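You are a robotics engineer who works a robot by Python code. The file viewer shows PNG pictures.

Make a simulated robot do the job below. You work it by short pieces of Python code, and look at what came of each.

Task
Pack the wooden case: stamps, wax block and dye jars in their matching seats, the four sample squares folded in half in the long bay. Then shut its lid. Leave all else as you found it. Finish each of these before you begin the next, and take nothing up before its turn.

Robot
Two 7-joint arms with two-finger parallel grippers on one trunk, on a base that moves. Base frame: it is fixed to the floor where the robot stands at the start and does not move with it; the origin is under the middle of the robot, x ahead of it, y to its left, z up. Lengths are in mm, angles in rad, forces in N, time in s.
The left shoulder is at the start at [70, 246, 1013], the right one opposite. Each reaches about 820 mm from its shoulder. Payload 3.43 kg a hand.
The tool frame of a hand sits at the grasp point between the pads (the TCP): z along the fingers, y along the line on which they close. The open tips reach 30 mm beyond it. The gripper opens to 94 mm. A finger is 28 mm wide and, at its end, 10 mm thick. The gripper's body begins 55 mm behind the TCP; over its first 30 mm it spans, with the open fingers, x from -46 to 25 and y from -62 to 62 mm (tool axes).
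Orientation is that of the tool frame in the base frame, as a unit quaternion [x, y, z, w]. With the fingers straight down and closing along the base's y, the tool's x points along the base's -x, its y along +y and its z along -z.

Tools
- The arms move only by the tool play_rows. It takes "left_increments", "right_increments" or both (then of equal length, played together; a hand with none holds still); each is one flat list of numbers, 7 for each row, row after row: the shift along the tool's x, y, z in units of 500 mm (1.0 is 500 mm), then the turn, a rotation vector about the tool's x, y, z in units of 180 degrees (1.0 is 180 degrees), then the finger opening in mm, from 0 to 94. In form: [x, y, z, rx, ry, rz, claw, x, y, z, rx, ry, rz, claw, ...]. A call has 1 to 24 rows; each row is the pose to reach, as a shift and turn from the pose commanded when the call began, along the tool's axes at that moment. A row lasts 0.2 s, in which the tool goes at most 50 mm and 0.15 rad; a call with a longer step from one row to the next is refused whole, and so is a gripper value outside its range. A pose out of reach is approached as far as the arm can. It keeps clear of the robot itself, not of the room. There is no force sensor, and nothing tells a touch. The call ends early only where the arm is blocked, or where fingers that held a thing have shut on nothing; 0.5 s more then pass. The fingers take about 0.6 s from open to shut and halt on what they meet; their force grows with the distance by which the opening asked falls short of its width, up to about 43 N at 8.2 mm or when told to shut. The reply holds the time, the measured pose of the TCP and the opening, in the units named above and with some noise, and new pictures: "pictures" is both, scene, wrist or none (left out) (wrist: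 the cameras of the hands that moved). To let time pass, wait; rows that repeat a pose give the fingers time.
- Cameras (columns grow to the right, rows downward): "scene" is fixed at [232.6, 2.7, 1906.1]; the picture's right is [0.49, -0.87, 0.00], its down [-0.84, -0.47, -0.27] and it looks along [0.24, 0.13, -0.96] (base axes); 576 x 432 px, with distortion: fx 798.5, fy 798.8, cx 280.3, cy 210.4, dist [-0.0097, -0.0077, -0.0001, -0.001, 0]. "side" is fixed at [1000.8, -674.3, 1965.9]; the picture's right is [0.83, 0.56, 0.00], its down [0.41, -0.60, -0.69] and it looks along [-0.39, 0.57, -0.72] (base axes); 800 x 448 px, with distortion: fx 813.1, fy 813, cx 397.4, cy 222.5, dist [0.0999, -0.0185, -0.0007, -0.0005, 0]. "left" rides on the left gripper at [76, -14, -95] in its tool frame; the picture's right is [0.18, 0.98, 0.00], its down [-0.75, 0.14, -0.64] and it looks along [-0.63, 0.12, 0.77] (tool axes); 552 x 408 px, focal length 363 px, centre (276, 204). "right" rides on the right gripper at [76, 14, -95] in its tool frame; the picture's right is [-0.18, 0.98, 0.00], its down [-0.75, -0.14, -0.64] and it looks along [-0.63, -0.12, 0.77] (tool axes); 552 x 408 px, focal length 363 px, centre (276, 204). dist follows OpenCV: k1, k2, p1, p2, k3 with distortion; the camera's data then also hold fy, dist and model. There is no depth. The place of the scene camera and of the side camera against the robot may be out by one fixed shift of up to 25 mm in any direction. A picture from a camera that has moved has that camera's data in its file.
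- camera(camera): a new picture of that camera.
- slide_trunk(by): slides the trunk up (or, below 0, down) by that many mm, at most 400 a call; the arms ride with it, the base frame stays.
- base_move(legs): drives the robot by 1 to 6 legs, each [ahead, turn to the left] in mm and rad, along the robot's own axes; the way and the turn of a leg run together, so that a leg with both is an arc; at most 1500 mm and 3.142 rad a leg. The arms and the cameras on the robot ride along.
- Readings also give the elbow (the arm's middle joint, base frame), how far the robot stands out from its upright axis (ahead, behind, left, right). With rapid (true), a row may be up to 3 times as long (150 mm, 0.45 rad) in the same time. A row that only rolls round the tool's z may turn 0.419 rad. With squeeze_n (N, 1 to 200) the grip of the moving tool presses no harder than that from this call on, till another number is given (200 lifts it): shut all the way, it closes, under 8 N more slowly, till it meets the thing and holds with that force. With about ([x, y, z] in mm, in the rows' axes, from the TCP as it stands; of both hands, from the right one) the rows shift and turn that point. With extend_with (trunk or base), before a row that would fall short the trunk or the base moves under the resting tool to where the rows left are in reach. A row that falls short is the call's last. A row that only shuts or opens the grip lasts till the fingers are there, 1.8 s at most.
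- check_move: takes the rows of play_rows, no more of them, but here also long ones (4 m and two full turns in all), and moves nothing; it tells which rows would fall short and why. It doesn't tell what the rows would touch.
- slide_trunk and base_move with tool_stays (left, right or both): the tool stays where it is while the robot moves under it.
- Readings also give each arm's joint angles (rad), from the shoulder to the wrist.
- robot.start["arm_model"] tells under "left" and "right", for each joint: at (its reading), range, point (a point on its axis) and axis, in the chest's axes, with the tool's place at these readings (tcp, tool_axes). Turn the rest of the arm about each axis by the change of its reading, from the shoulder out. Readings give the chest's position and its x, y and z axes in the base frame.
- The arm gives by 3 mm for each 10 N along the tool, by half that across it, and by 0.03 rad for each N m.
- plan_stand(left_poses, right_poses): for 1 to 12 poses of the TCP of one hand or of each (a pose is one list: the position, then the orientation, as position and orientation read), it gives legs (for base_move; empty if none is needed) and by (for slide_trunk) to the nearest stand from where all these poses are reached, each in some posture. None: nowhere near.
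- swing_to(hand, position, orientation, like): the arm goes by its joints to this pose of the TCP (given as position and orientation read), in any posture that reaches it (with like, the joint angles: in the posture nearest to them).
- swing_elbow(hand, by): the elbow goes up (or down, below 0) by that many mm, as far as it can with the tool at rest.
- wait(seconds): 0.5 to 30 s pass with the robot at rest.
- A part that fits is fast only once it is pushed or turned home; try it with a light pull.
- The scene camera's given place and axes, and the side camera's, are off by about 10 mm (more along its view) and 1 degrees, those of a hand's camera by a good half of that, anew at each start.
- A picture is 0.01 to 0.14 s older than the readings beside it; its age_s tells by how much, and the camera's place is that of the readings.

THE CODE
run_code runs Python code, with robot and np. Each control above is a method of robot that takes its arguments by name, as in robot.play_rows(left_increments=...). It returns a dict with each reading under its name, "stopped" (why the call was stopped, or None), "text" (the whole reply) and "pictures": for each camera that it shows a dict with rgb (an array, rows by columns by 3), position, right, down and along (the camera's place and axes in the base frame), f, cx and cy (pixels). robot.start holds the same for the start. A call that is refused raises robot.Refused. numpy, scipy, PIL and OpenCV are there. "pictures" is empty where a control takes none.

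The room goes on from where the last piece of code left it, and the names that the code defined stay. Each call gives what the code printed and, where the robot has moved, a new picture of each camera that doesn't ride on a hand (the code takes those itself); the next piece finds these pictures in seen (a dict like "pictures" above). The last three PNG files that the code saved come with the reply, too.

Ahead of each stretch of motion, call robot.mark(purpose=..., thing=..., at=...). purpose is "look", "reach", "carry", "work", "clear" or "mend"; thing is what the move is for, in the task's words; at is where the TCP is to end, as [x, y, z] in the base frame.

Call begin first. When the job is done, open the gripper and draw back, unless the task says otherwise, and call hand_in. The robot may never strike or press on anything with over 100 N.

Request:
begin()

```text
The code runs in /workdir/runs/start0.
t: 0.0
left_position: [476.0, 314.8, 977.2]
left_orientation: [0.001, 1.0, 0.0, 0.001]
left_opening: 94.0
left_joint angles: [2.634, 0.956, 0.693, 1.785, -0.443, -1.869, 1.157]
left_elbow: [179.0, 472.0, 1162.0]
right_position: [515.5, -103.5, 1037.9]
right_orientation: [0.001, 1.0, 0.0, 0.0]
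right_opening: 94.0
right_joint angles: [2.419, 0.374, 1.0, 1.41, 1.756, 1.888, -2.948]
right_elbow: [266.0, -329.0, 1212.0]
trunk travel left (down, up): [-593.0, 247.0]
robot x, y, heading: [-2.3, -0.9, 0.002]
stands out: [570.0, 270.0, 550.0, 410.0]
chest position: [0.1, 0.1, 1013.3]
chest axes: [[1.0, 0.0, -0.0002], [0.0, 1.0, -0.0001], [0.0002, 0.0001, 1.0]]
at 0 s; pictures: scene, side
```

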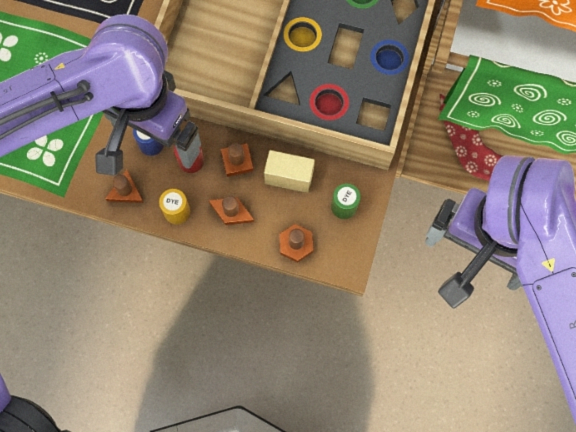

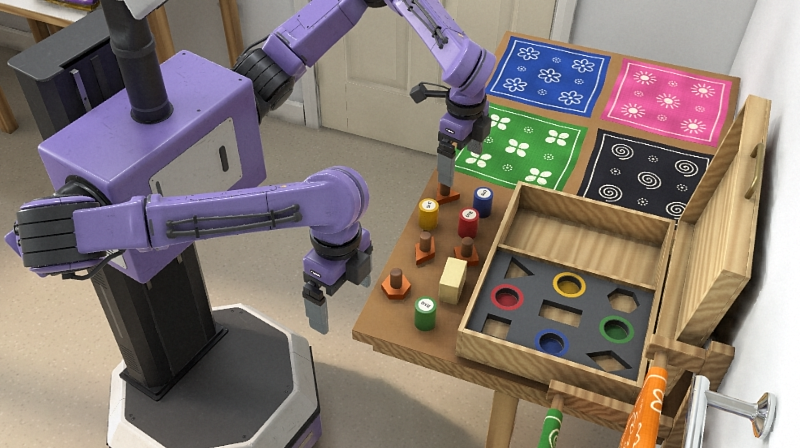

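```python
import cv2, json
from PIL import Image
s=robot.start
for k,v in s.items():
    if k not in('pictures',): print(k, v)
for k,p in s['pictures'].items():
    print(k,{a:b for a,b in p.items() if a!='rgb'}, p['rgb'].shape)
def save(img,name,sc=1,box=None):
    if box: img=img[box[1]:box[3],box[0]:box[2]]
    if sc!=1: img=cv2.resize(img,None,fx=sc,fy=sc,interpolation=cv2.INTER_CUBIC)
    Image.fromarray(img).save(name)
save(s['pictures']['scene']['rgb'],'a.png',2.5)
save(s['pictures']['side']['rgb'],'b.png',3,(330,0,800,448))
```

```text
stopped None
text t: 0.0
left_position: [476.0, 314.8, 977.2]
left_orientation: [0.001, 1.0, 0.0, 0.001]
left_opening: 94.0
left_joint angles: [2.634, 0.956, 0.693, 1.785, -0.443, -1.869, 1.157]
left_elbow: [179.0, 472.0, 1162.0]
right_position: [515.5, -103.5, 1037.9]
right_orientation: [0.001, 1.0, 0.0, 0.0]
right_opening: 94.0
right_joint angles: [2.419, 0.374, 1.0, 1.41, 1.756, 1.888, -2.948]
right_elbow: [266.0, -329.0, 1212.0]
trunk travel left (down, up): [-593.0, 247.0]
robot x, y, heading: [-2.3, -0.9, 0.002]
stands out: [570.0, 270.0, 550.0, 410.0]
chest position: [0.1, 0.1, 1013.3]
chest axes: [[1.0, 0.0, -0.0002], [0.0, 1.0, -0.0001], [0.0002, 0.0001, 1.0]]
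t 0.0
left_position [476.0, 314.8, 977.2]
left_orientation [0.001, 1.0, 0.0, 0.001]
left_opening 94.0
left_joint angles [2.634, 0.956, 0.693, 1.785, -0.443, -1.869, 1.157]
left_elbow [179.0, 472.0, 1162.0]
right_position [515.5, -103.5, 1037.9]
right_orientation [0.001, 1.0, 0.0, 0.0]
right_opening 94.0
right_joint angles [2.419, 0.374, 1.0, 1.41, 1.756, 1.888, -2.948]
right_elbow [266.0, -329.0, 1212.0]
trunk travel left (down, up) [-593.0, 247.0]
robot x, y, heading [-2.3, -0.9, 0.002]
stands out [570.0, 270.0, 550.0, 410.0]
chest position [0.1, 0.1, 1013.3]
chest axes [[1.0, 0.0, -0.0002], [0.0, 1.0, -0.0001], [0.0002, 0.0001, 1.0]]
arm_model {'left': {'at': [2.633, 0.95644, 0.69324, 1.78565, -0.44279, -1.86907, 1.15733], 'range': [[-1.15192, 2.96706], [-0.40143, 2.56563], [-2.56563, 2.56563], [0.03491, 2.51327], [-2.86234, 2.86234], [-2.86234, 2.86234], [-3.00197, 3.00197]], 'point': [[69.8, 176.9, 0.1], [69.8, 246.2, 0.1], [94.2, 317.1, 43.9], [178.6, 471.8, 148.3], [283.0, 436.0, 160.5], [475.2, 314.5, 154.2], [475.3, 314.5, 99.2]], 'axis': [[0.0, -1.0, -0.0001], [-0.8735, -0.0001, 0.4868], [-0.2806, -0.8171, -0.5036], [0.2521, 0.4435, -0.8601], [-0.845, 0.5341, 0.0277], [-0.7949, -0.3469, 0.4979], [-0.0027, -0.0004, 1.0]], 'slides': [False, False, False, False, False, False, False], 'tcp': [475.7, 314.6, -35.8], 'tool_axes': [[-1.0, 0.0016, -0.0027], [0.0016, 1.0, 0.0004], [0.0027, 0.0004, -1.0]]}, 'right': {'at': [2.41938, 0.37298, 0.9992, 1.41058, 1.7558, 1.88932, -2.94786], 'range': [[-1.15192, 2.96706], [-0.40143, 2.56563], [-2.56563, 2.56563], [0.03491, 2.51327], [-2.86234, 2.86234], [-2.86234, 2.86234], [-3.00197, 3.00197]], 'point': [[69.8, -177.2, 0.1], [69.8, -246.4, 0.0], [123.3, -278.1, 60.7], [266.1, -328.7, 198.6], [356.1, -266.5, 218.1], [515.0, -103.9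, 214.8], [515.1, -103.9, 159.8]], 'axis': [[0.0, -1.0, -0.0001], [0.7504, 0.0001, -0.661], [0.6156, -0.3644, 0.6988], [-0.5008, 0.5037, 0.7039], [0.6989, 0.715, -0.0144], [-0.1647, 0.8505, -0.4996], [0.0006, 0.0008, -1.0]], 'slides': [False, False, False, False, False, False, False], 'tcp': [515.2, -103.8, 24.8], 'tool_axes': [[-1.0, 0.002, -0.0006], [0.002, 1.0, 0.0008], [0.0006, 0.0008, -1.0]]}}
scene {'position': array([ 232.6,    2.7, 1906.1]), 'right': array([ 0.4879, -0.8729,  0.    ]), 'down': array([-0.8404, -0.4697, -0.2704]), 'along': array([ 0.236 ,  0.1319, -0.9627]), 'f': 798.5, 'cx': 280.3, 'cy': 210.4, 'fy': 798.8, 'dist': array([-0.0097, -0.0077, -0.0001, -0.001 ,  0.    ]), 'model': 'radial', 'age_s': 0.023} (432, 576, 3)
right {'position': array([ 439.9,  -89.1, 1132.3]), 'right': array([0.1868, 0.9824, 0.0013]), 'down': array([ 0.7523, -0.1439,  0.6429]), 'along': array([ 0.6317, -0.1191, -0.766 ]), 'f': 363.3, 'cx': 276.0, 'cy': 204.0, 'age_s': 0.022} (408, 552, 3)
left {'position': array([ 400.2,  300.9, 1072. ]), 'right': array([-1.818e-01,  9.833e-01, -1.000e-04]), 'down': array([0.7518, 0.1391, 0.6447]), 'along': array([ 0.6339,  0.1171, -0.7645]), 'f': 363.3, 'cx': 276.0, 'cy': 204.0, 'age_s': 0.033} (408, 552, 3)
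side {'position': array([1000.8, -674.3, 1965.9]), 'right': array([0.8261, 0.5635, 0.    ]), 'down': array([ 0.4083, -0.5985, -0.6893]), 'along': array([-0.3884,  0.5694, -0.7245]), 'f': 813.1, 'cx': 397.4, 'cy': 222.5, 'fy': 813.0, 'dist': array([ 0.0999, -0.0185, -0.0007, -0.0005,  0.    ]), 'model': 'radial', 'age_s': 0.043} (448, 800, 3)
at 0 s; pictures: a.png, b.png
```

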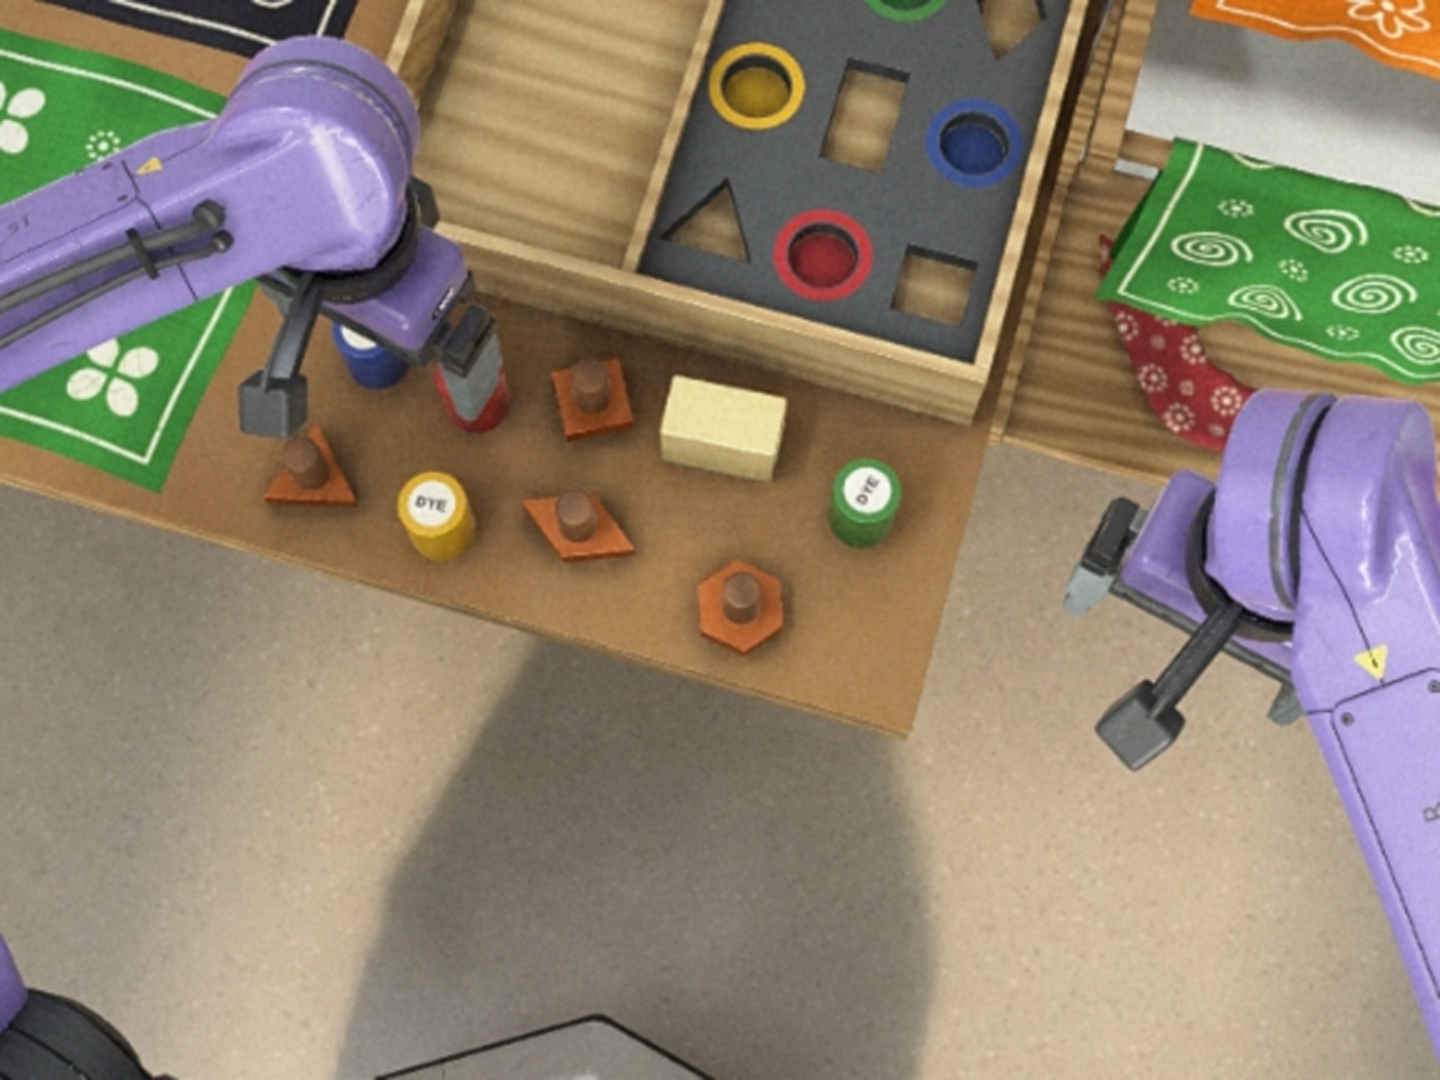

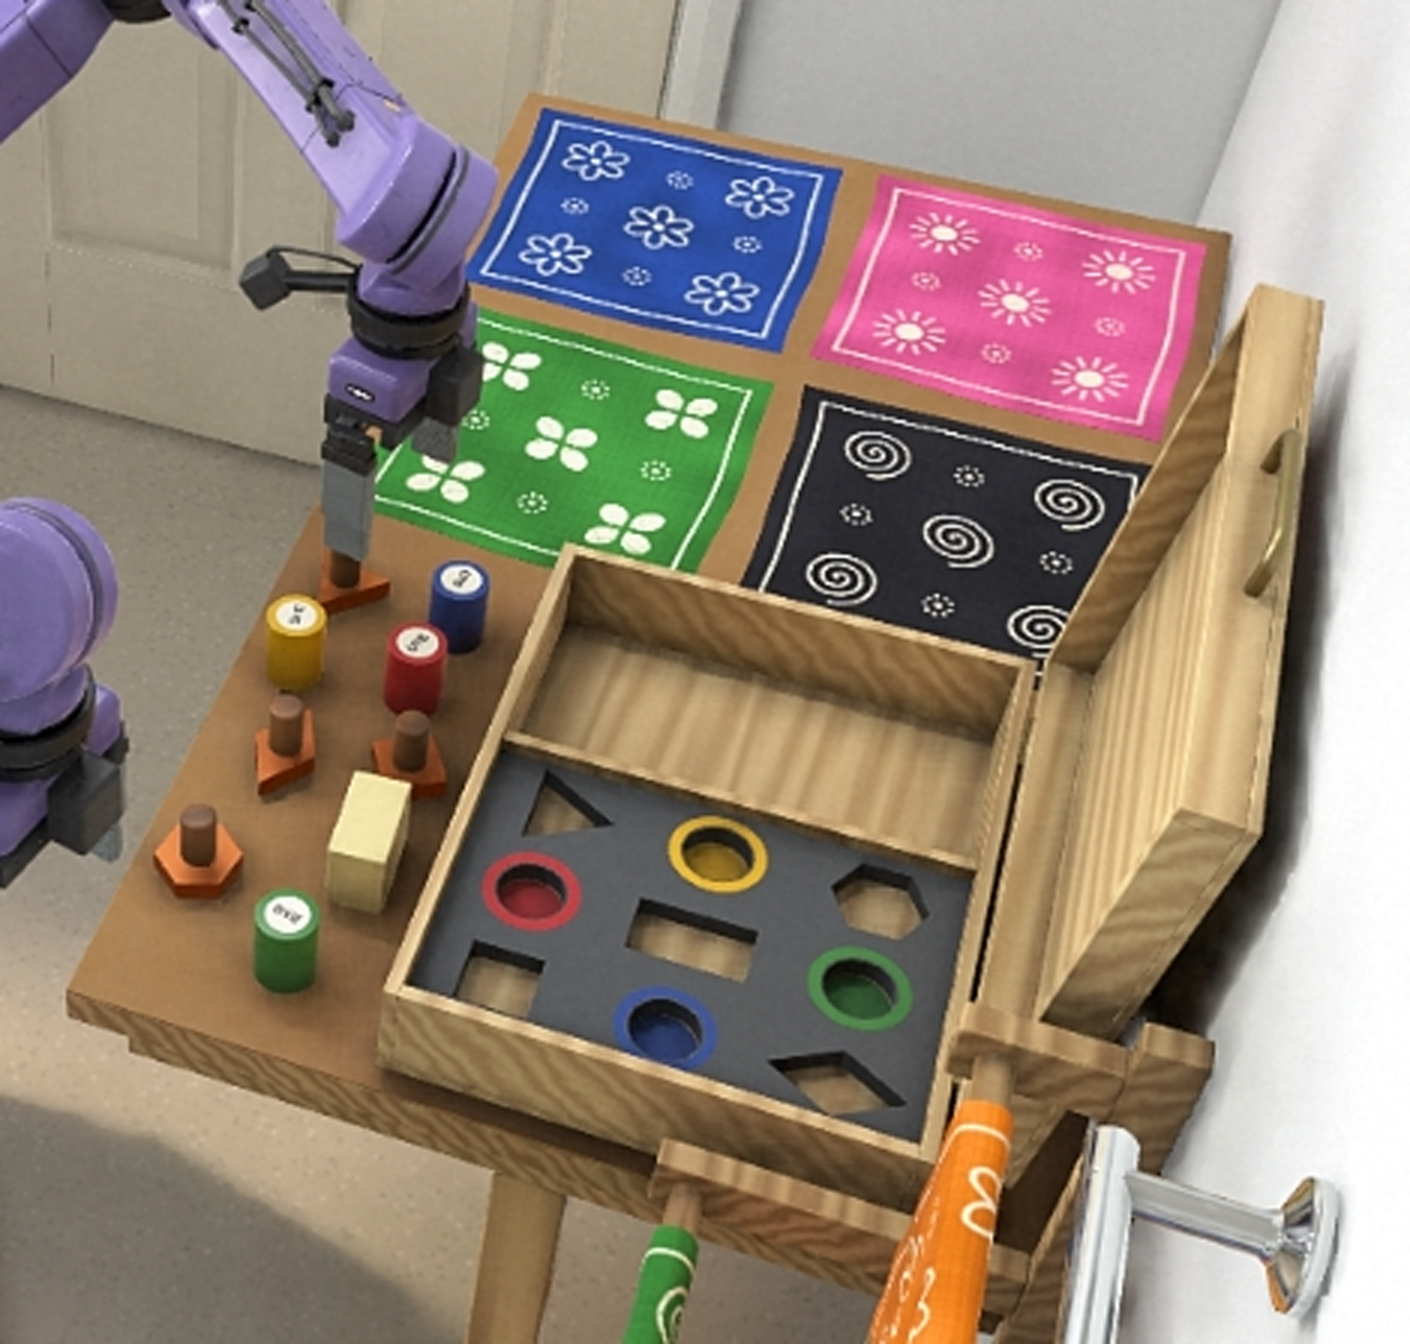

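```python
save(s['pictures']['left']['rgb'],'a.png',2)
save(s['pictures']['right']['rgb'],'b.png',2)
```

```text
at 0 s; pictures: a.png, b.png
```

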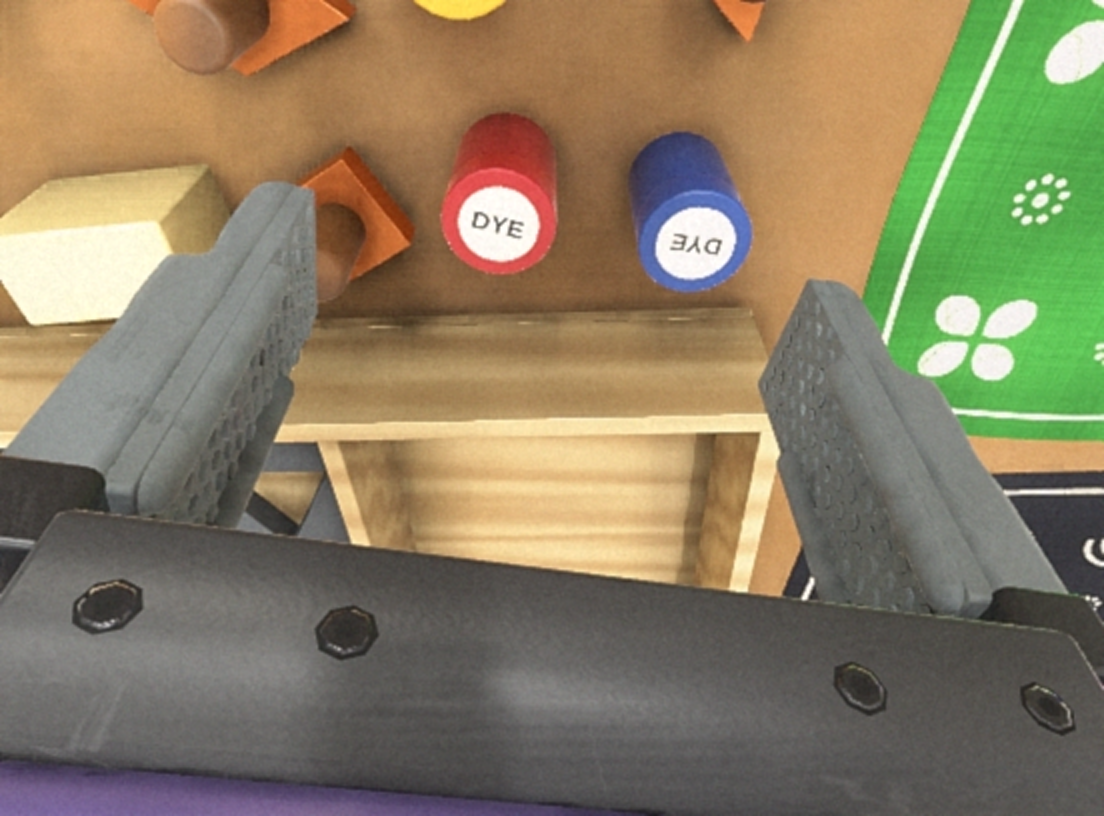

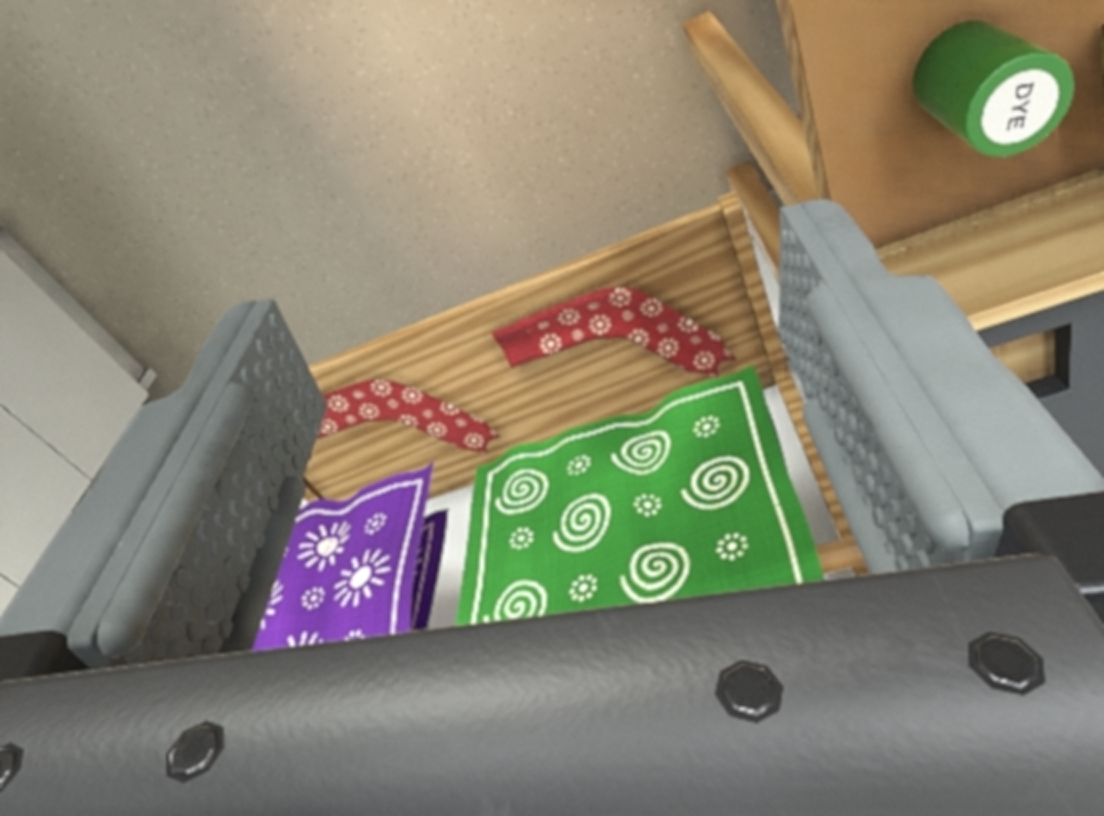

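```python
from scipy.spatial.transform import Rotation as Rot
from scipy.optimize import least_squares
np.set_printoptions(precision=1,suppress=True,linewidth=160)
def grab(cam,n=1):
    acc=[];
    for i in range(n):
        r=robot.camera(camera=cam); p=r['pictures'][cam]; acc.append(p['rgb'].astype(float))
    p=dict(p); p['rgb']=np.clip(np.mean(acc,0)+.5,0,255).astype(np.uint8); p['name']=cam
    p['rd']={k:v for k,v in r.items() if k not in('pictures','text')}
    return p
r=robot.camera(camera='scene'); print(r.keys()); print(r['text'])
P0={c:grab(c,6) for c in('scene','side','left','right')}
def Kd(p):
    return np.array([[p['f'],0,p['cx']],[0,p.get('fy',p['f']),p['cy']],[0,0,1.]]),np.array(p.get('dist',np.zeros(5)),float)
def Rc(p):
    R=np.array([p['right'],p['down'],p['along']],float).T
    u,_,vt=np.linalg.svd(R); return u@vt
def ray(p,uv):
    K,d=Kd(p); n=cv2.undistortPoints(np.array(uv,float).reshape(-1,1,2),K,d).reshape(-1,2)
    v=np.c_[n,np.ones(len(n))]@Rc(p).T
    return v/np.linalg.norm(v,axis=1)[:,None]
def proj(p,X):
    K,d=Kd(p); Xc=(np.array(X,float).reshape(-1,3)-p['position'])@Rc(p)
    uv,_=cv2.projectPoints(Xc,np.zeros(3),np.zeros(3),K,d); return uv.reshape(-1,2)
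def onz(p,uv,z):
    v=ray(p,uv); t=(z-p['position'][2])/v[:,2]; return p['position']+v*t[:,None]
def tri(obs):
    A=np.zeros((3,3));b=np.zeros(3);L=[]
    for p,uv in obs:
        v=ray(p,uv)[0];M=np.eye(3)-np.outer(v,v);A+=M;b+=M@p['position'];L.append((M,p['position']))
    X=np.linalg.solve(A,b); return X,[round(float(np.linalg.norm(M@(X-c))),1) for M,c in L]
def zoom(p,box,sc,name,pts=None,lines=None,grid=10):
    img=p['rgb'] if isinstance(p,dict) else p
    x0,y0,x1,y1=box
    im=cv2.resize(img[y0:y1,x0:x1],None,fx=sc,fy=sc,interpolation=cv2.INTER_CUBIC).copy()
    f=lambda u:(int(round(((u[0]-x0+.5)*sc-.5)*16)),int(round(((u[1]-y0+.5)*sc-.5)*16)))
    if grid:
        for x in range((x0//grid+1)*grid,x1,grid):
            X=int((x-x0+.5)*sc); cv2.line(im,(X,0),(X,8),(255,255,255),1)
            if x%(2*grid)==0: cv2.putText(im,str(x),(X-12,20),0,.4,(0,255,255),1)
        for y in range((y0//grid+1)*grid,y1,grid):
            Y=int((y-y0+.5)*sc); cv2.line(im,(0,Y),(8,Y),(255,255,255),1)
            if y%(2*grid)==0: cv2.putText(im,str(y),(10,Y+4),0,.4,(0,255,255),1)
    if lines is not None:
        for l in lines:
            cv2.polylines(im,[np.array([f(u) for u in l],np.int32)],False,(255,0,255),1,cv2.LINE_AA,4)
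    if pts is not None:
        for u in pts: cv2.circle(im,f(u),40,(0,255,255),-1,cv2.LINE_AA,4)
    Image.fromarray(im).save(name)
zoom(P0['scene'],(90,100,410,300),5,'a.png')
zoom(P0['scene'],(150,0,470,180),5,'b.png')
zoom(P0['side'],(340,160,680,410),5,'c.png')
```

```text
dict_keys(['stopped', 'text', 'taken', 'pictures'])
taken
at 0 s; pictures: a.png, b.png, c.png
```

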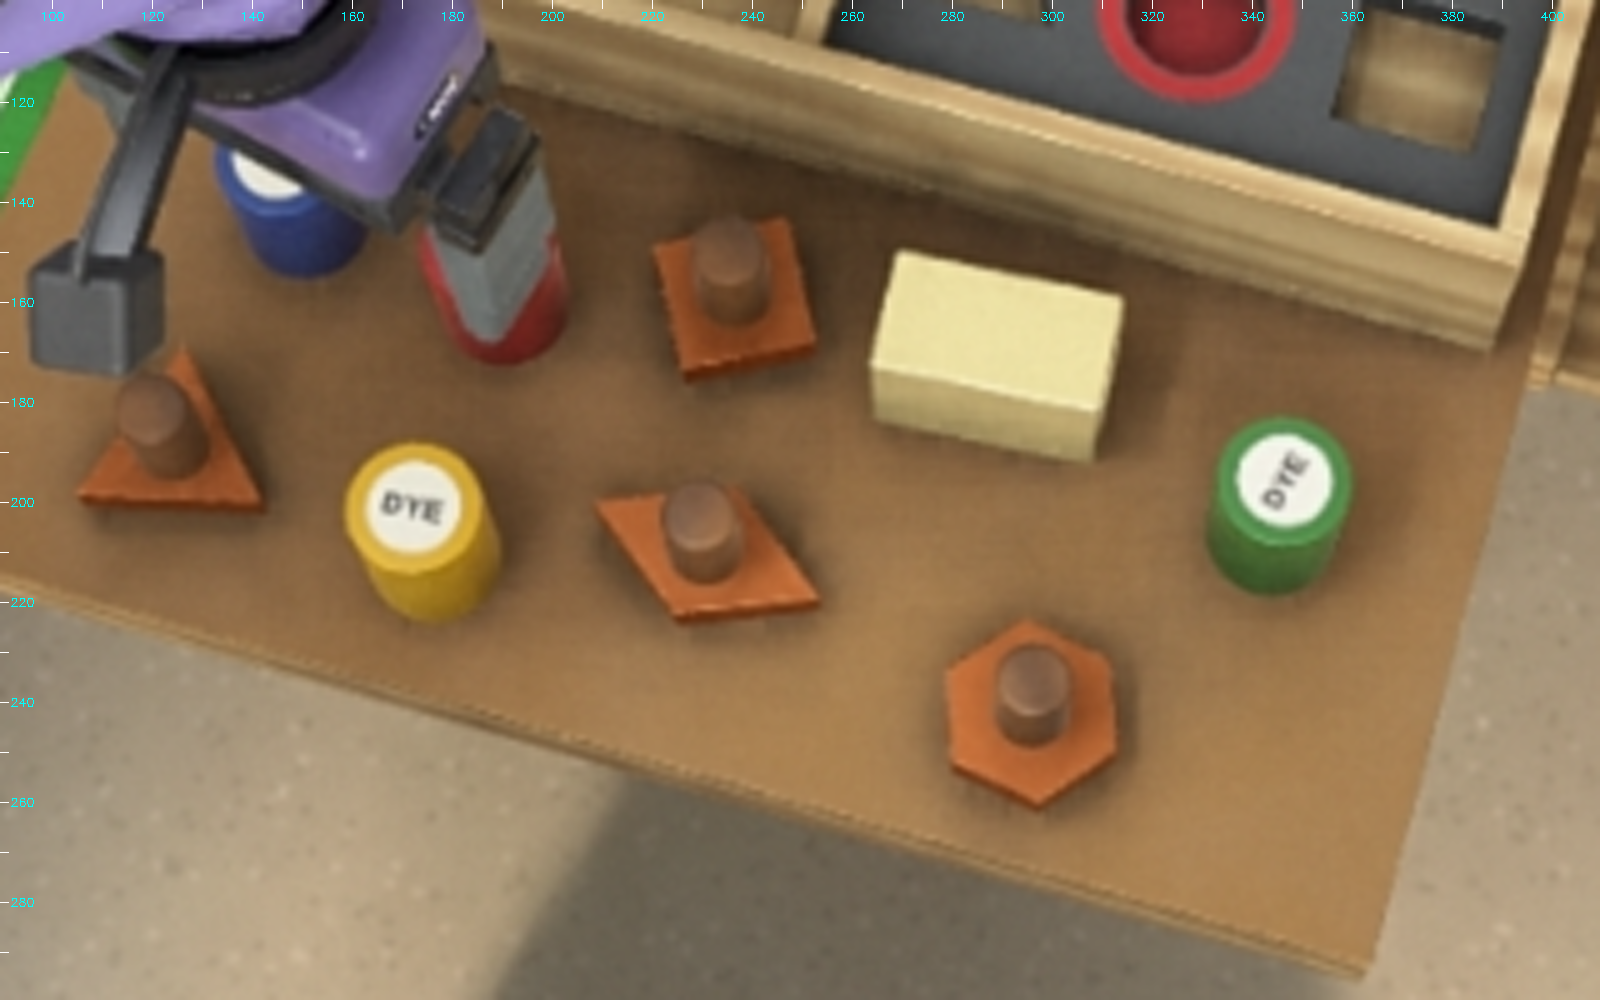

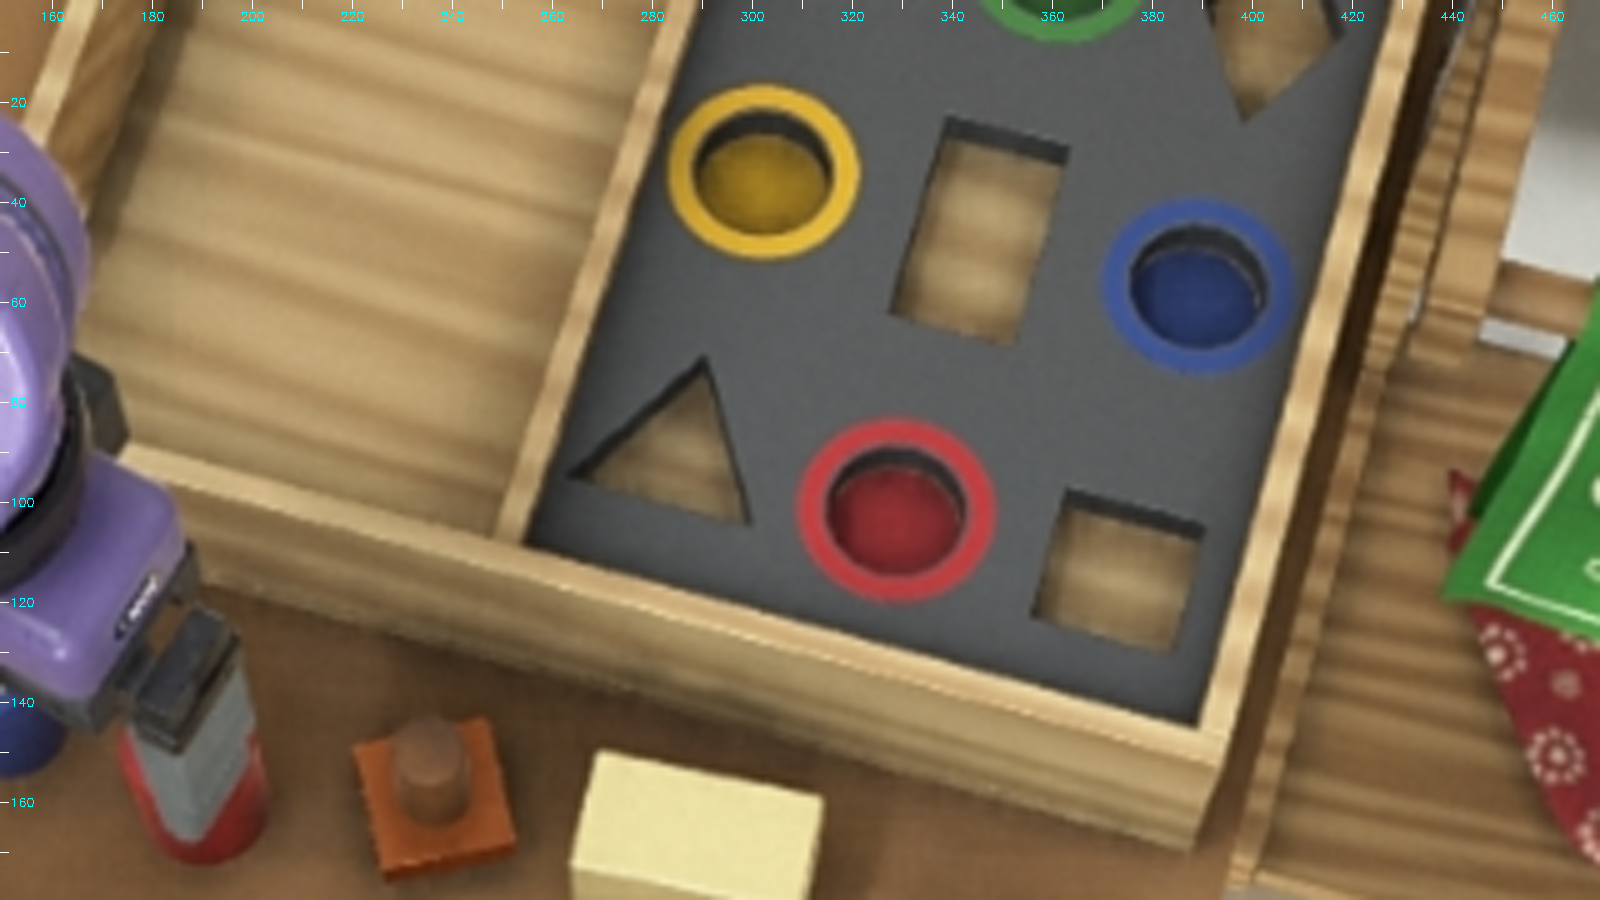

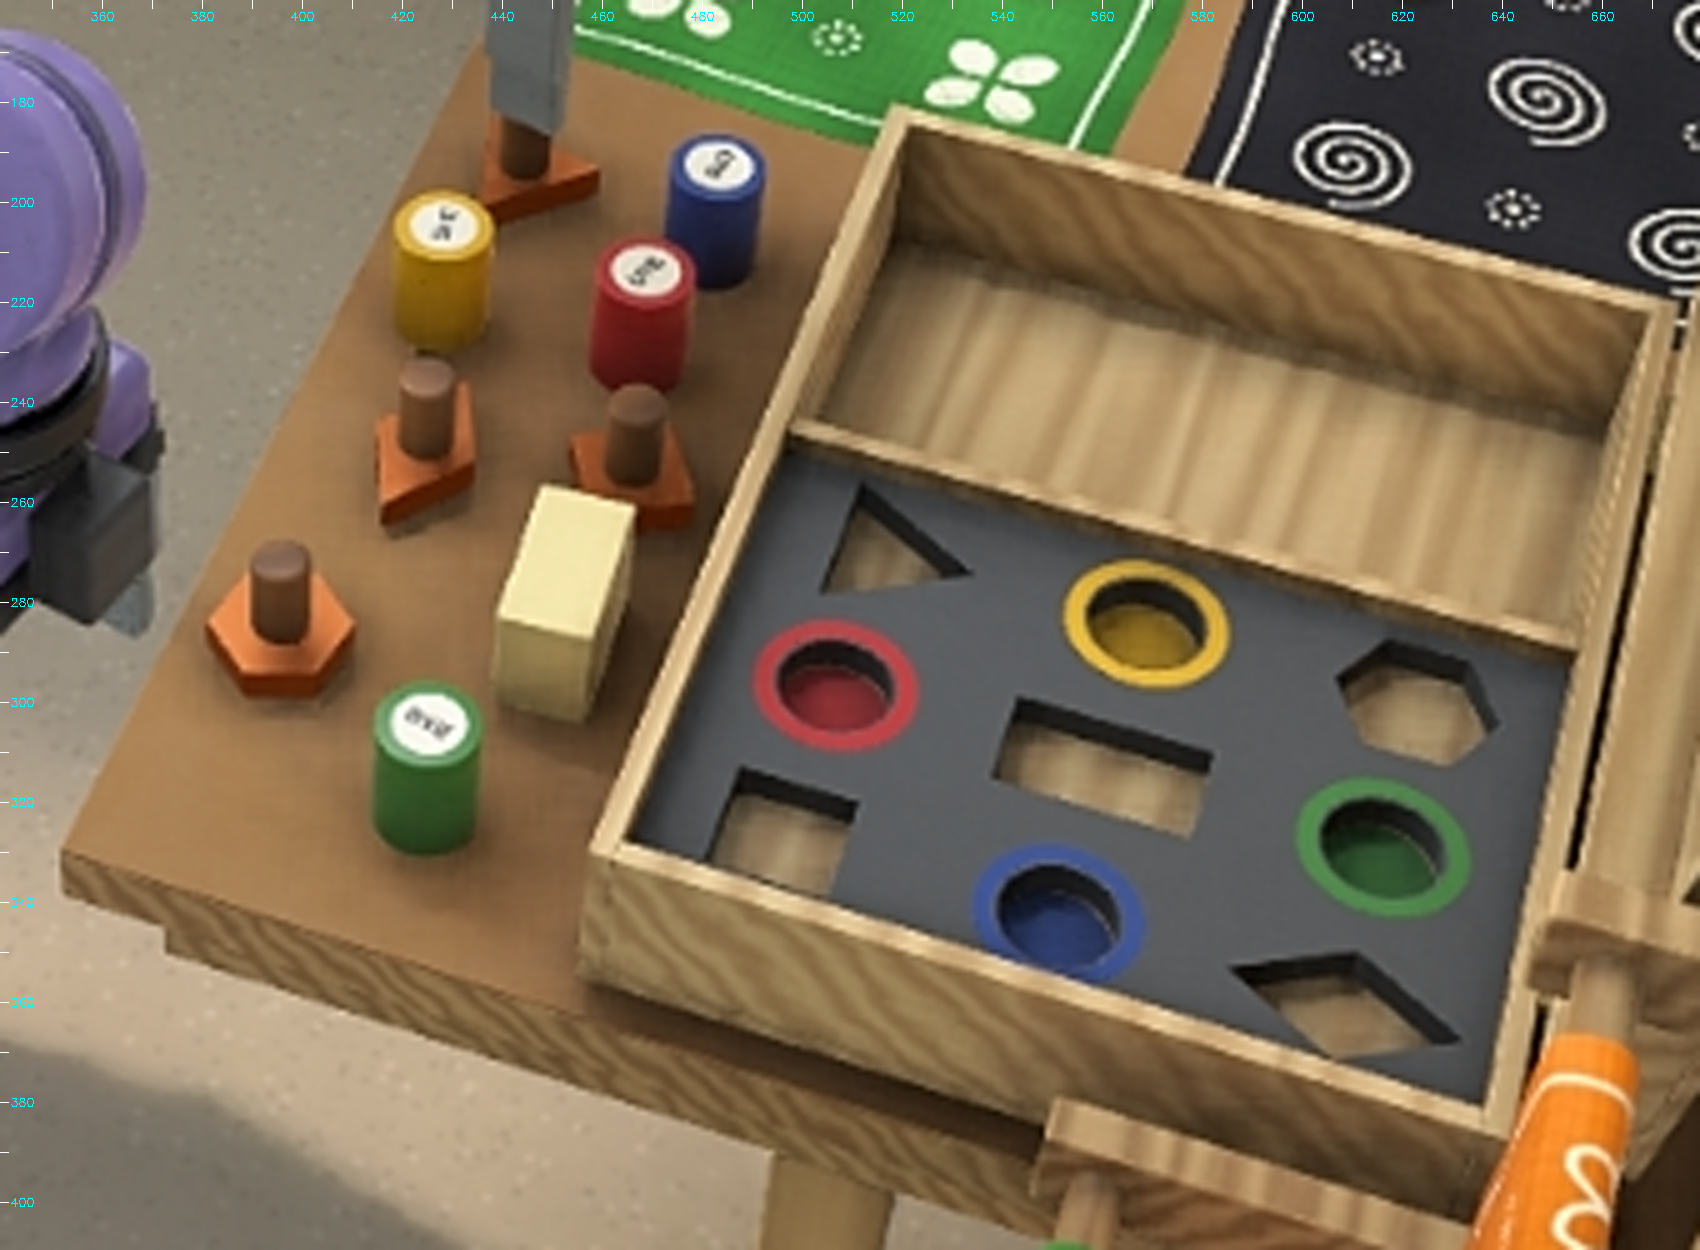

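```python
def Z(box,sc): return lambda X,Y:(box[0]+(X+.5)/sc-.5,box[1]+(Y+.5)/sc-.5)
a=Z((90,100),5);b=Z((150,0),5);c=Z((340,160),5);w=Z((0,0),2)
F={'tabcorner':dict(scene=a(1367,968),side=c(62,849)),
'hexk':dict(scene=a(1034,677),side=c(280,561)),
'rhok':dict(scene=a(699,513),side=c(427,377)),
'sqk':dict(scene=a(729,249),side=c(638,405)),
'yel':dict(scene=a(413,506),side=c(443,227)),
'grn':dict(scene=a(1285,481),side=c(429,724),right=w(1020,106)),
'red':dict(side=c(646,269),left=w(497,223)),
'blu':dict(side=c(718,167),left=w(694,243)),
'waxBL':dict(scene=a(899,251),side=c(636,506)),
'waxBR':dict(scene=a(1123,297),side=c(590,639),left=w(31,324)),
'waxFR':dict(scene=a(1101,409),side=c(497,616)),
'waxFL':dict(scene=a(872,362),side=c(541,486),left=w(160,221)),
'waxFRb':dict(scene=a(1093,461),side=c(493,700)),
'caseFR':dict(scene=a(1530,238),side=c(592,853)),
'caseFRb':dict(scene=a(1492,351),side=c(580,975)),
'caseFL':dict(side=c(896,103),left=w(770,414)),
'ryel':dict(scene=b(764,172),side=c(1146,624)),
'rred':dict(scene=b(896,511),side=c(836,686)),
'rblu':dict(scene=b(1198,287),side=c(1058,915)),
'swBL':dict(scene=b(947,115),side=c(1215,752)),
'swBR':dict(scene=b(1071,147),side=c(1190,838)),
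'swFR':dict(scene=b(1015,347),side=c(992,778)),
'swFL':dict(scene=b(889,314),side=c(1018,697)),
'stA':dict(scene=b(706,354),side=c(974,574)),
'stR':dict(scene=b(751,526),side=c(821,594)),
'stL':dict(scene=b(566,476),side=c(863,481)),
'ssBL':dict(scene=b(1066,488),side=c(859,802)),
'ssFL':dict(scene=b(1031,615),side=c(739,766)),
'srF':dict(scene=b(1245,123),side=c(1227,969)),
}
for k,o in F.items():
    X,e=tri([(P0[cn],uv) for cn,uv in o.items()]); print(k,X,e)
zoom(P0['left'],(0,0,552,300),3,'a.png',grid=20)
zoom(P0['side'],(440,20,790,240),4.5,'b.png')
zoom(P0['side'],(620,80,800,448),4,'c.png')
```

```text
tabcorner [454.2  -8.6 791.2] [4.1, 4.1]
hexk [469.3 107.8 845.9] [5.1, 5.1]
rhok [464.7 210.9 848.4] [4.7, 4.7]
sqk [536.3 243.2 847.6] [3.9, 3.9]
yel [427.5 280.1 849.7] [5.0, 5.0]
grn [555.7  71.8 848.9] [6.0, 4.3, 5.9]
red [504.9 300.1 853.1] [3.3, 3.3]
blu [499.6 363.7 854.3] [3.8, 3.8]
waxBL [560.1 201.9 845. ] [3.6, 3.6]
waxBR [579.5 139.3 847.1] [3.7, 4.7, 1.7]
waxFR [546.5 129.5 845.5] [4.0, 4.0]
waxFL [528.1 191.4 846.5] [3.8, 5.7, 2.3]
waxFRb [546.3 130.1 796.5] [3.8, 3.8]
caseFR [637.9  45.2 872. ] [6.2, 6.2]
caseFRb [633.9  45.2 796. ] [2.6, 2.6]
caseFL [548.7 405.6 879.2] [0.0, 0.0]
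ryel [738.2 247.5 853.8] [2.1, 2.1]
rred [662.6 162.9 853.2] [2.8, 2.8]
rblu [768.5 120.5 851.5] [2.0, 2.0]
swBL [781.7 210.3 852.4] [1.6, 1.6]
swBR [790.5 173.5 851.5] [1.9, 1.9]
swFR [725.  157.6 852.8] [2.1, 2.1]
swFL [716.3 194.1 852.8] [2.3, 2.3]
stA [678.5 233.7 854.5] [2.5, 2.5]
stR [638.2 196.5 853.2] [3.0, 3.0]
stL [625.4 249.7 855.3] [2.7, 2.7]
ssBL [692.9 124.  852.4] [2.7, 2.7]
ssFL [652.7 114.  853.6] [3.4, 3.4]
srF [822.9 132.7 850.9] [1.8, 1.8]
at 0 s; pictures: a.png, b.png, c.png
```

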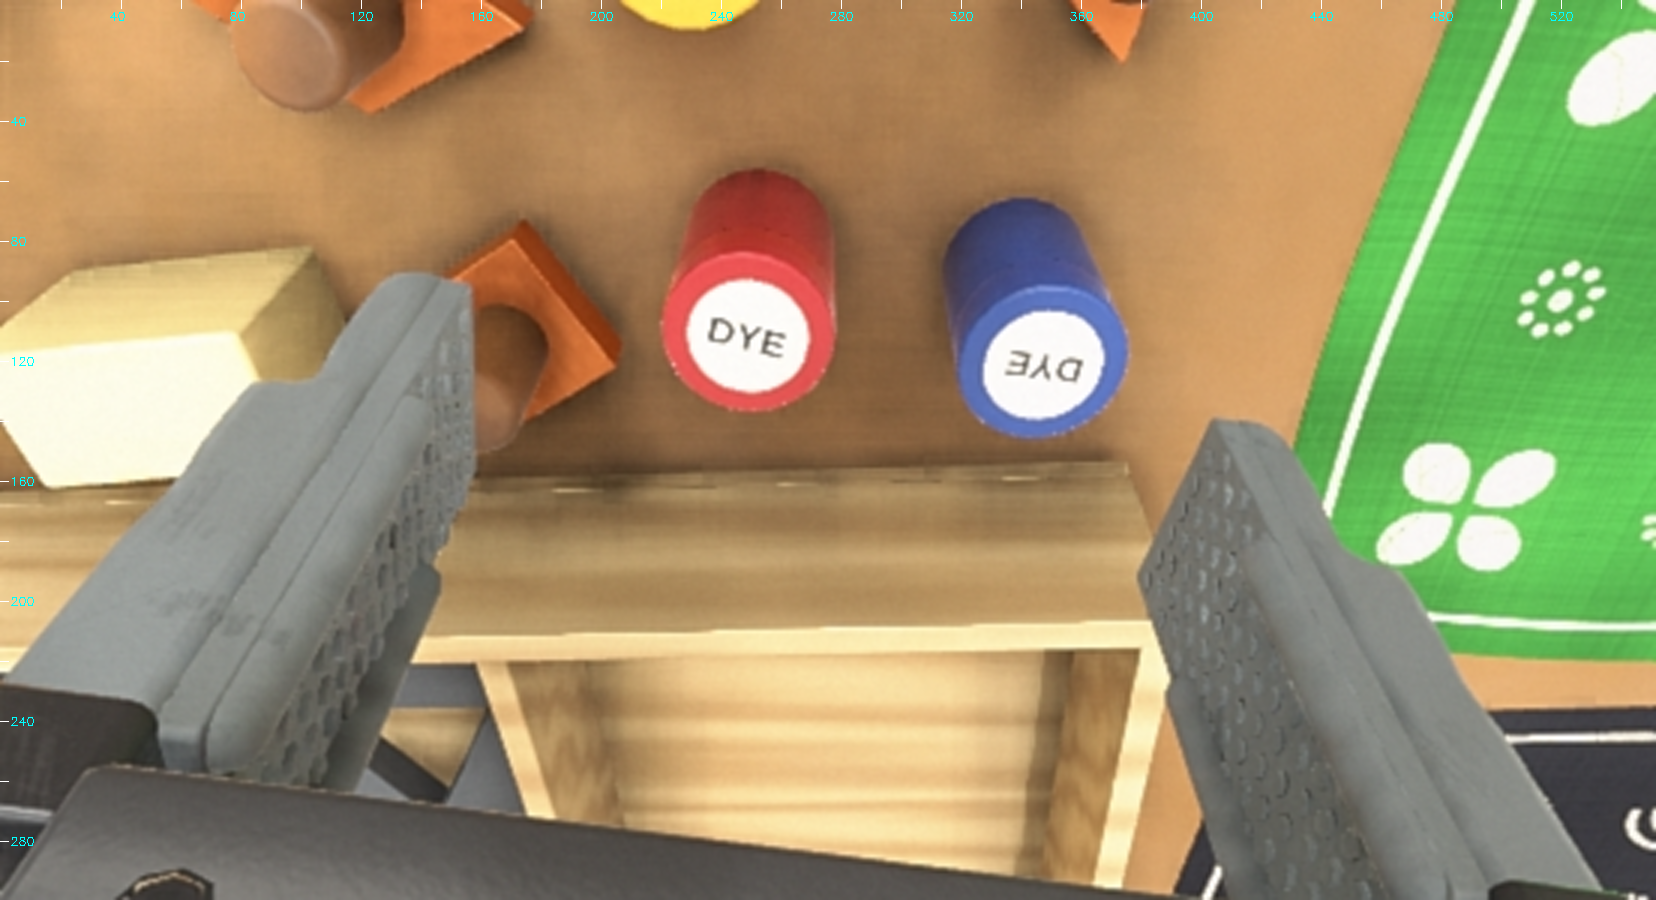

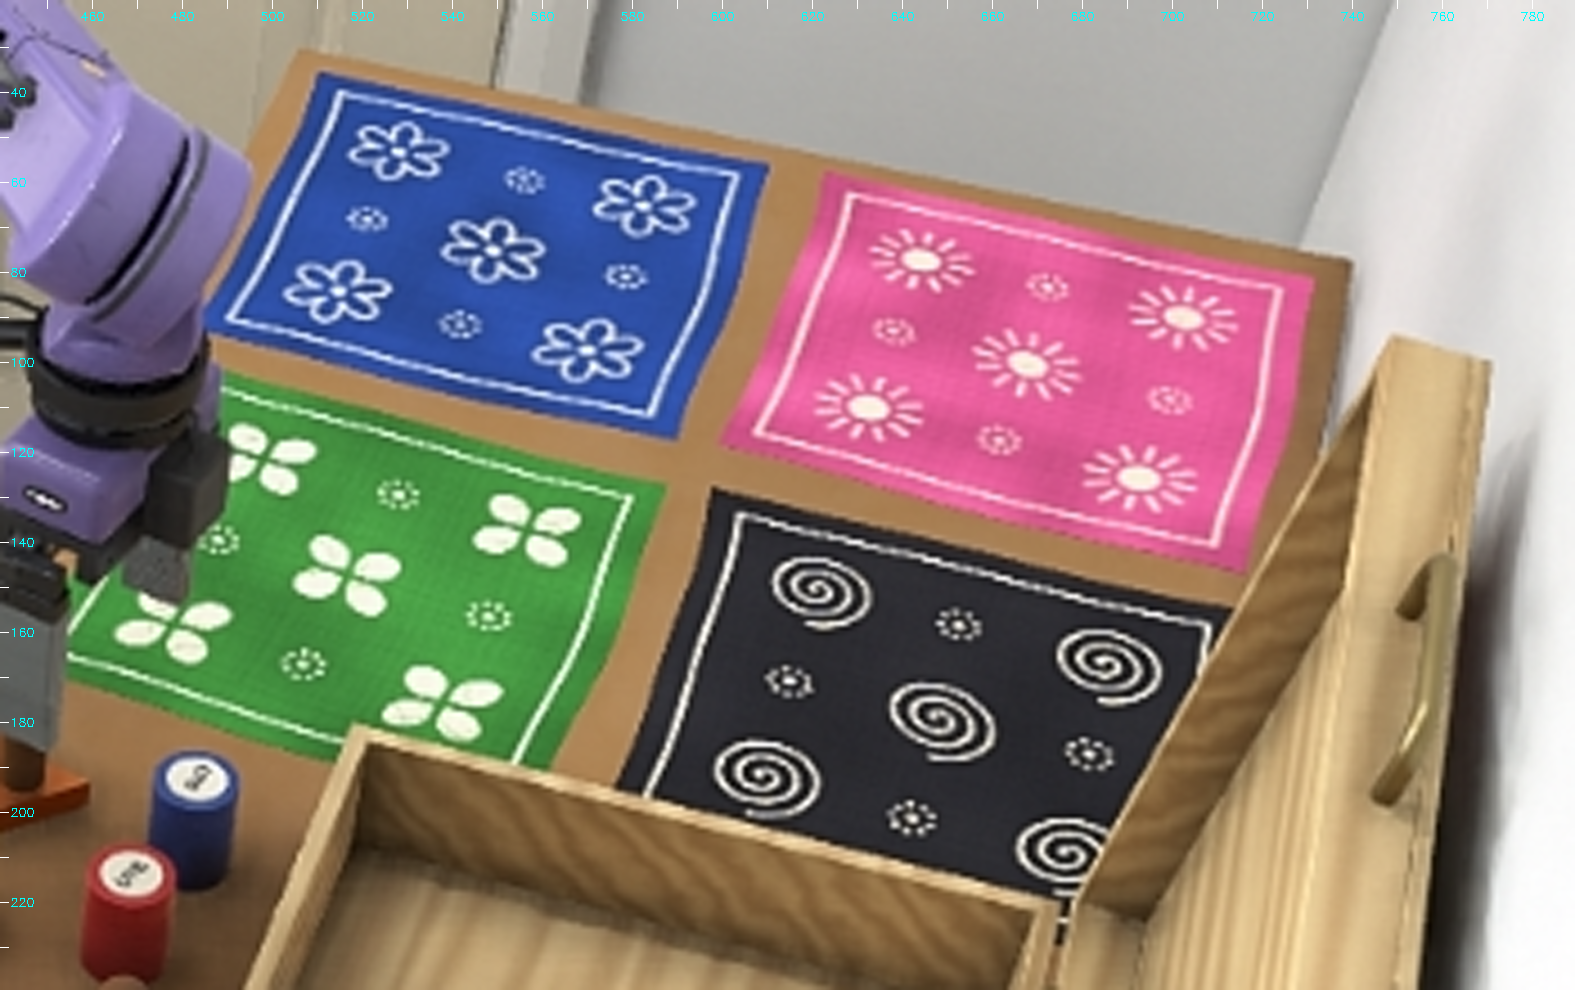

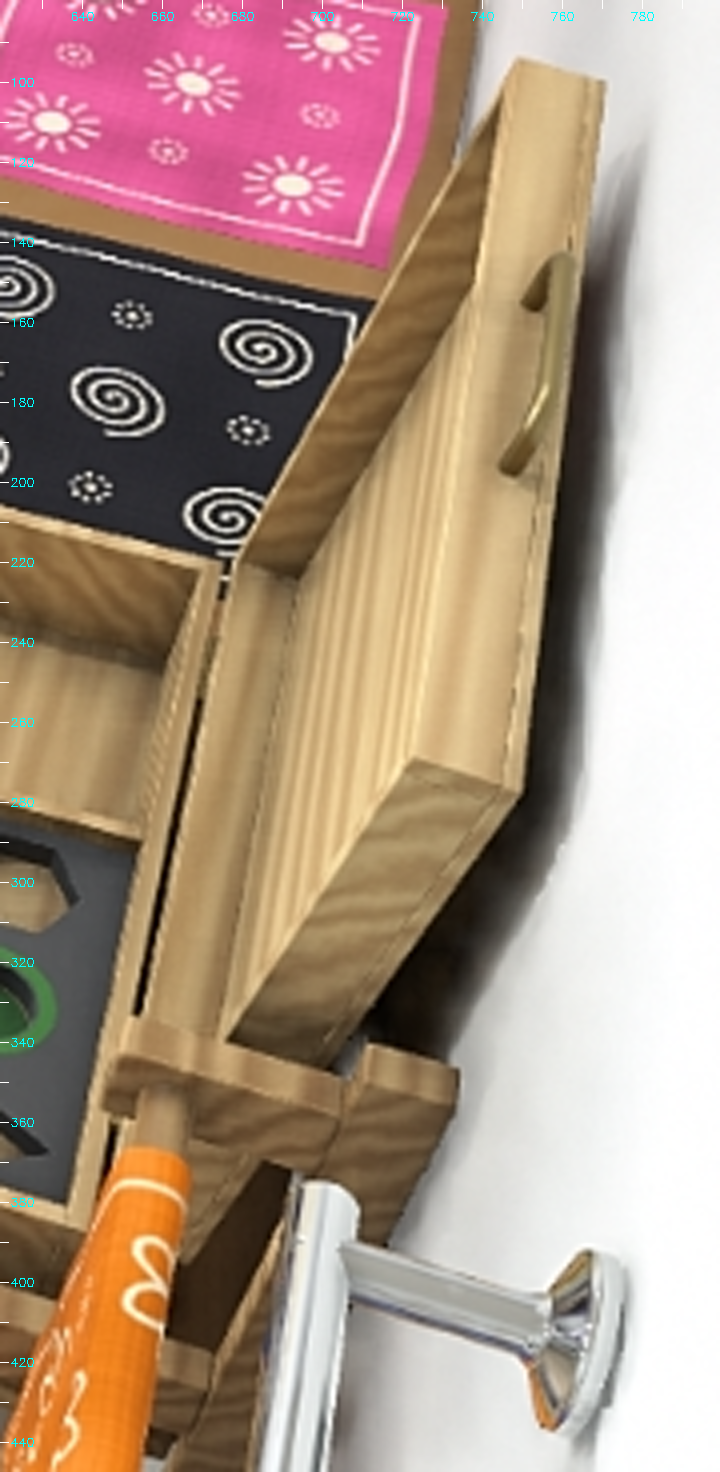

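```python
def pose(r,h): return np.array(r[h+'_position'],float),Rot.from_quat(r[h+'_orientation']).as_matrix()
def fing(op):
    L=[]
    for sg in(1,-1):
        y0=sg*op/2;y1=sg*(op/2+10)
        L.append(np.array([[14,y0,30],[-14,y0,30],[-14,y1,30],[14,y1,30],[14,y0,30],[14,y0,-20],[-14,y0,-20],[-14,y0,30]],float))
    return L
def overlay(p,r,hs):
    out=[]
    for h in hs:
        t,R=pose(r,h)
        out+=[proj(p,t+l@R.T) for l in fing(r[h+'_opening'])]
    return out
zoom(P0['left'],(100,60,480,260),4,'a.png',lines=overlay(P0['left'],s,['left']),grid=20)
zoom(P0['right'],(80,70,460,290),4,'b.png',lines=overlay(P0['right'],s,['right']),grid=20)
zoom(P0['side'],(290,130,500,350),5,'c.png',lines=overlay(P0['side'],s,['left','right']))
for h in('left','right'):
    t,R=pose(s,h); p=P0[h]; print(R.T@(p['position']-t), np.round(R.T@Rc(p),3).tolist())
```

```text
[ 75.6 -14.1 -95. ] [[0.184, -0.753, -0.632], [0.983, 0.141, 0.118], [-0.0, -0.643, 0.766]]
[ 75.6  14.2 -94.4] [[-0.185, -0.753, -0.632], [0.983, -0.142, -0.118], [-0.001, -0.643, 0.766]]
at 0 s; pictures: a.png, b.png, c.png
```

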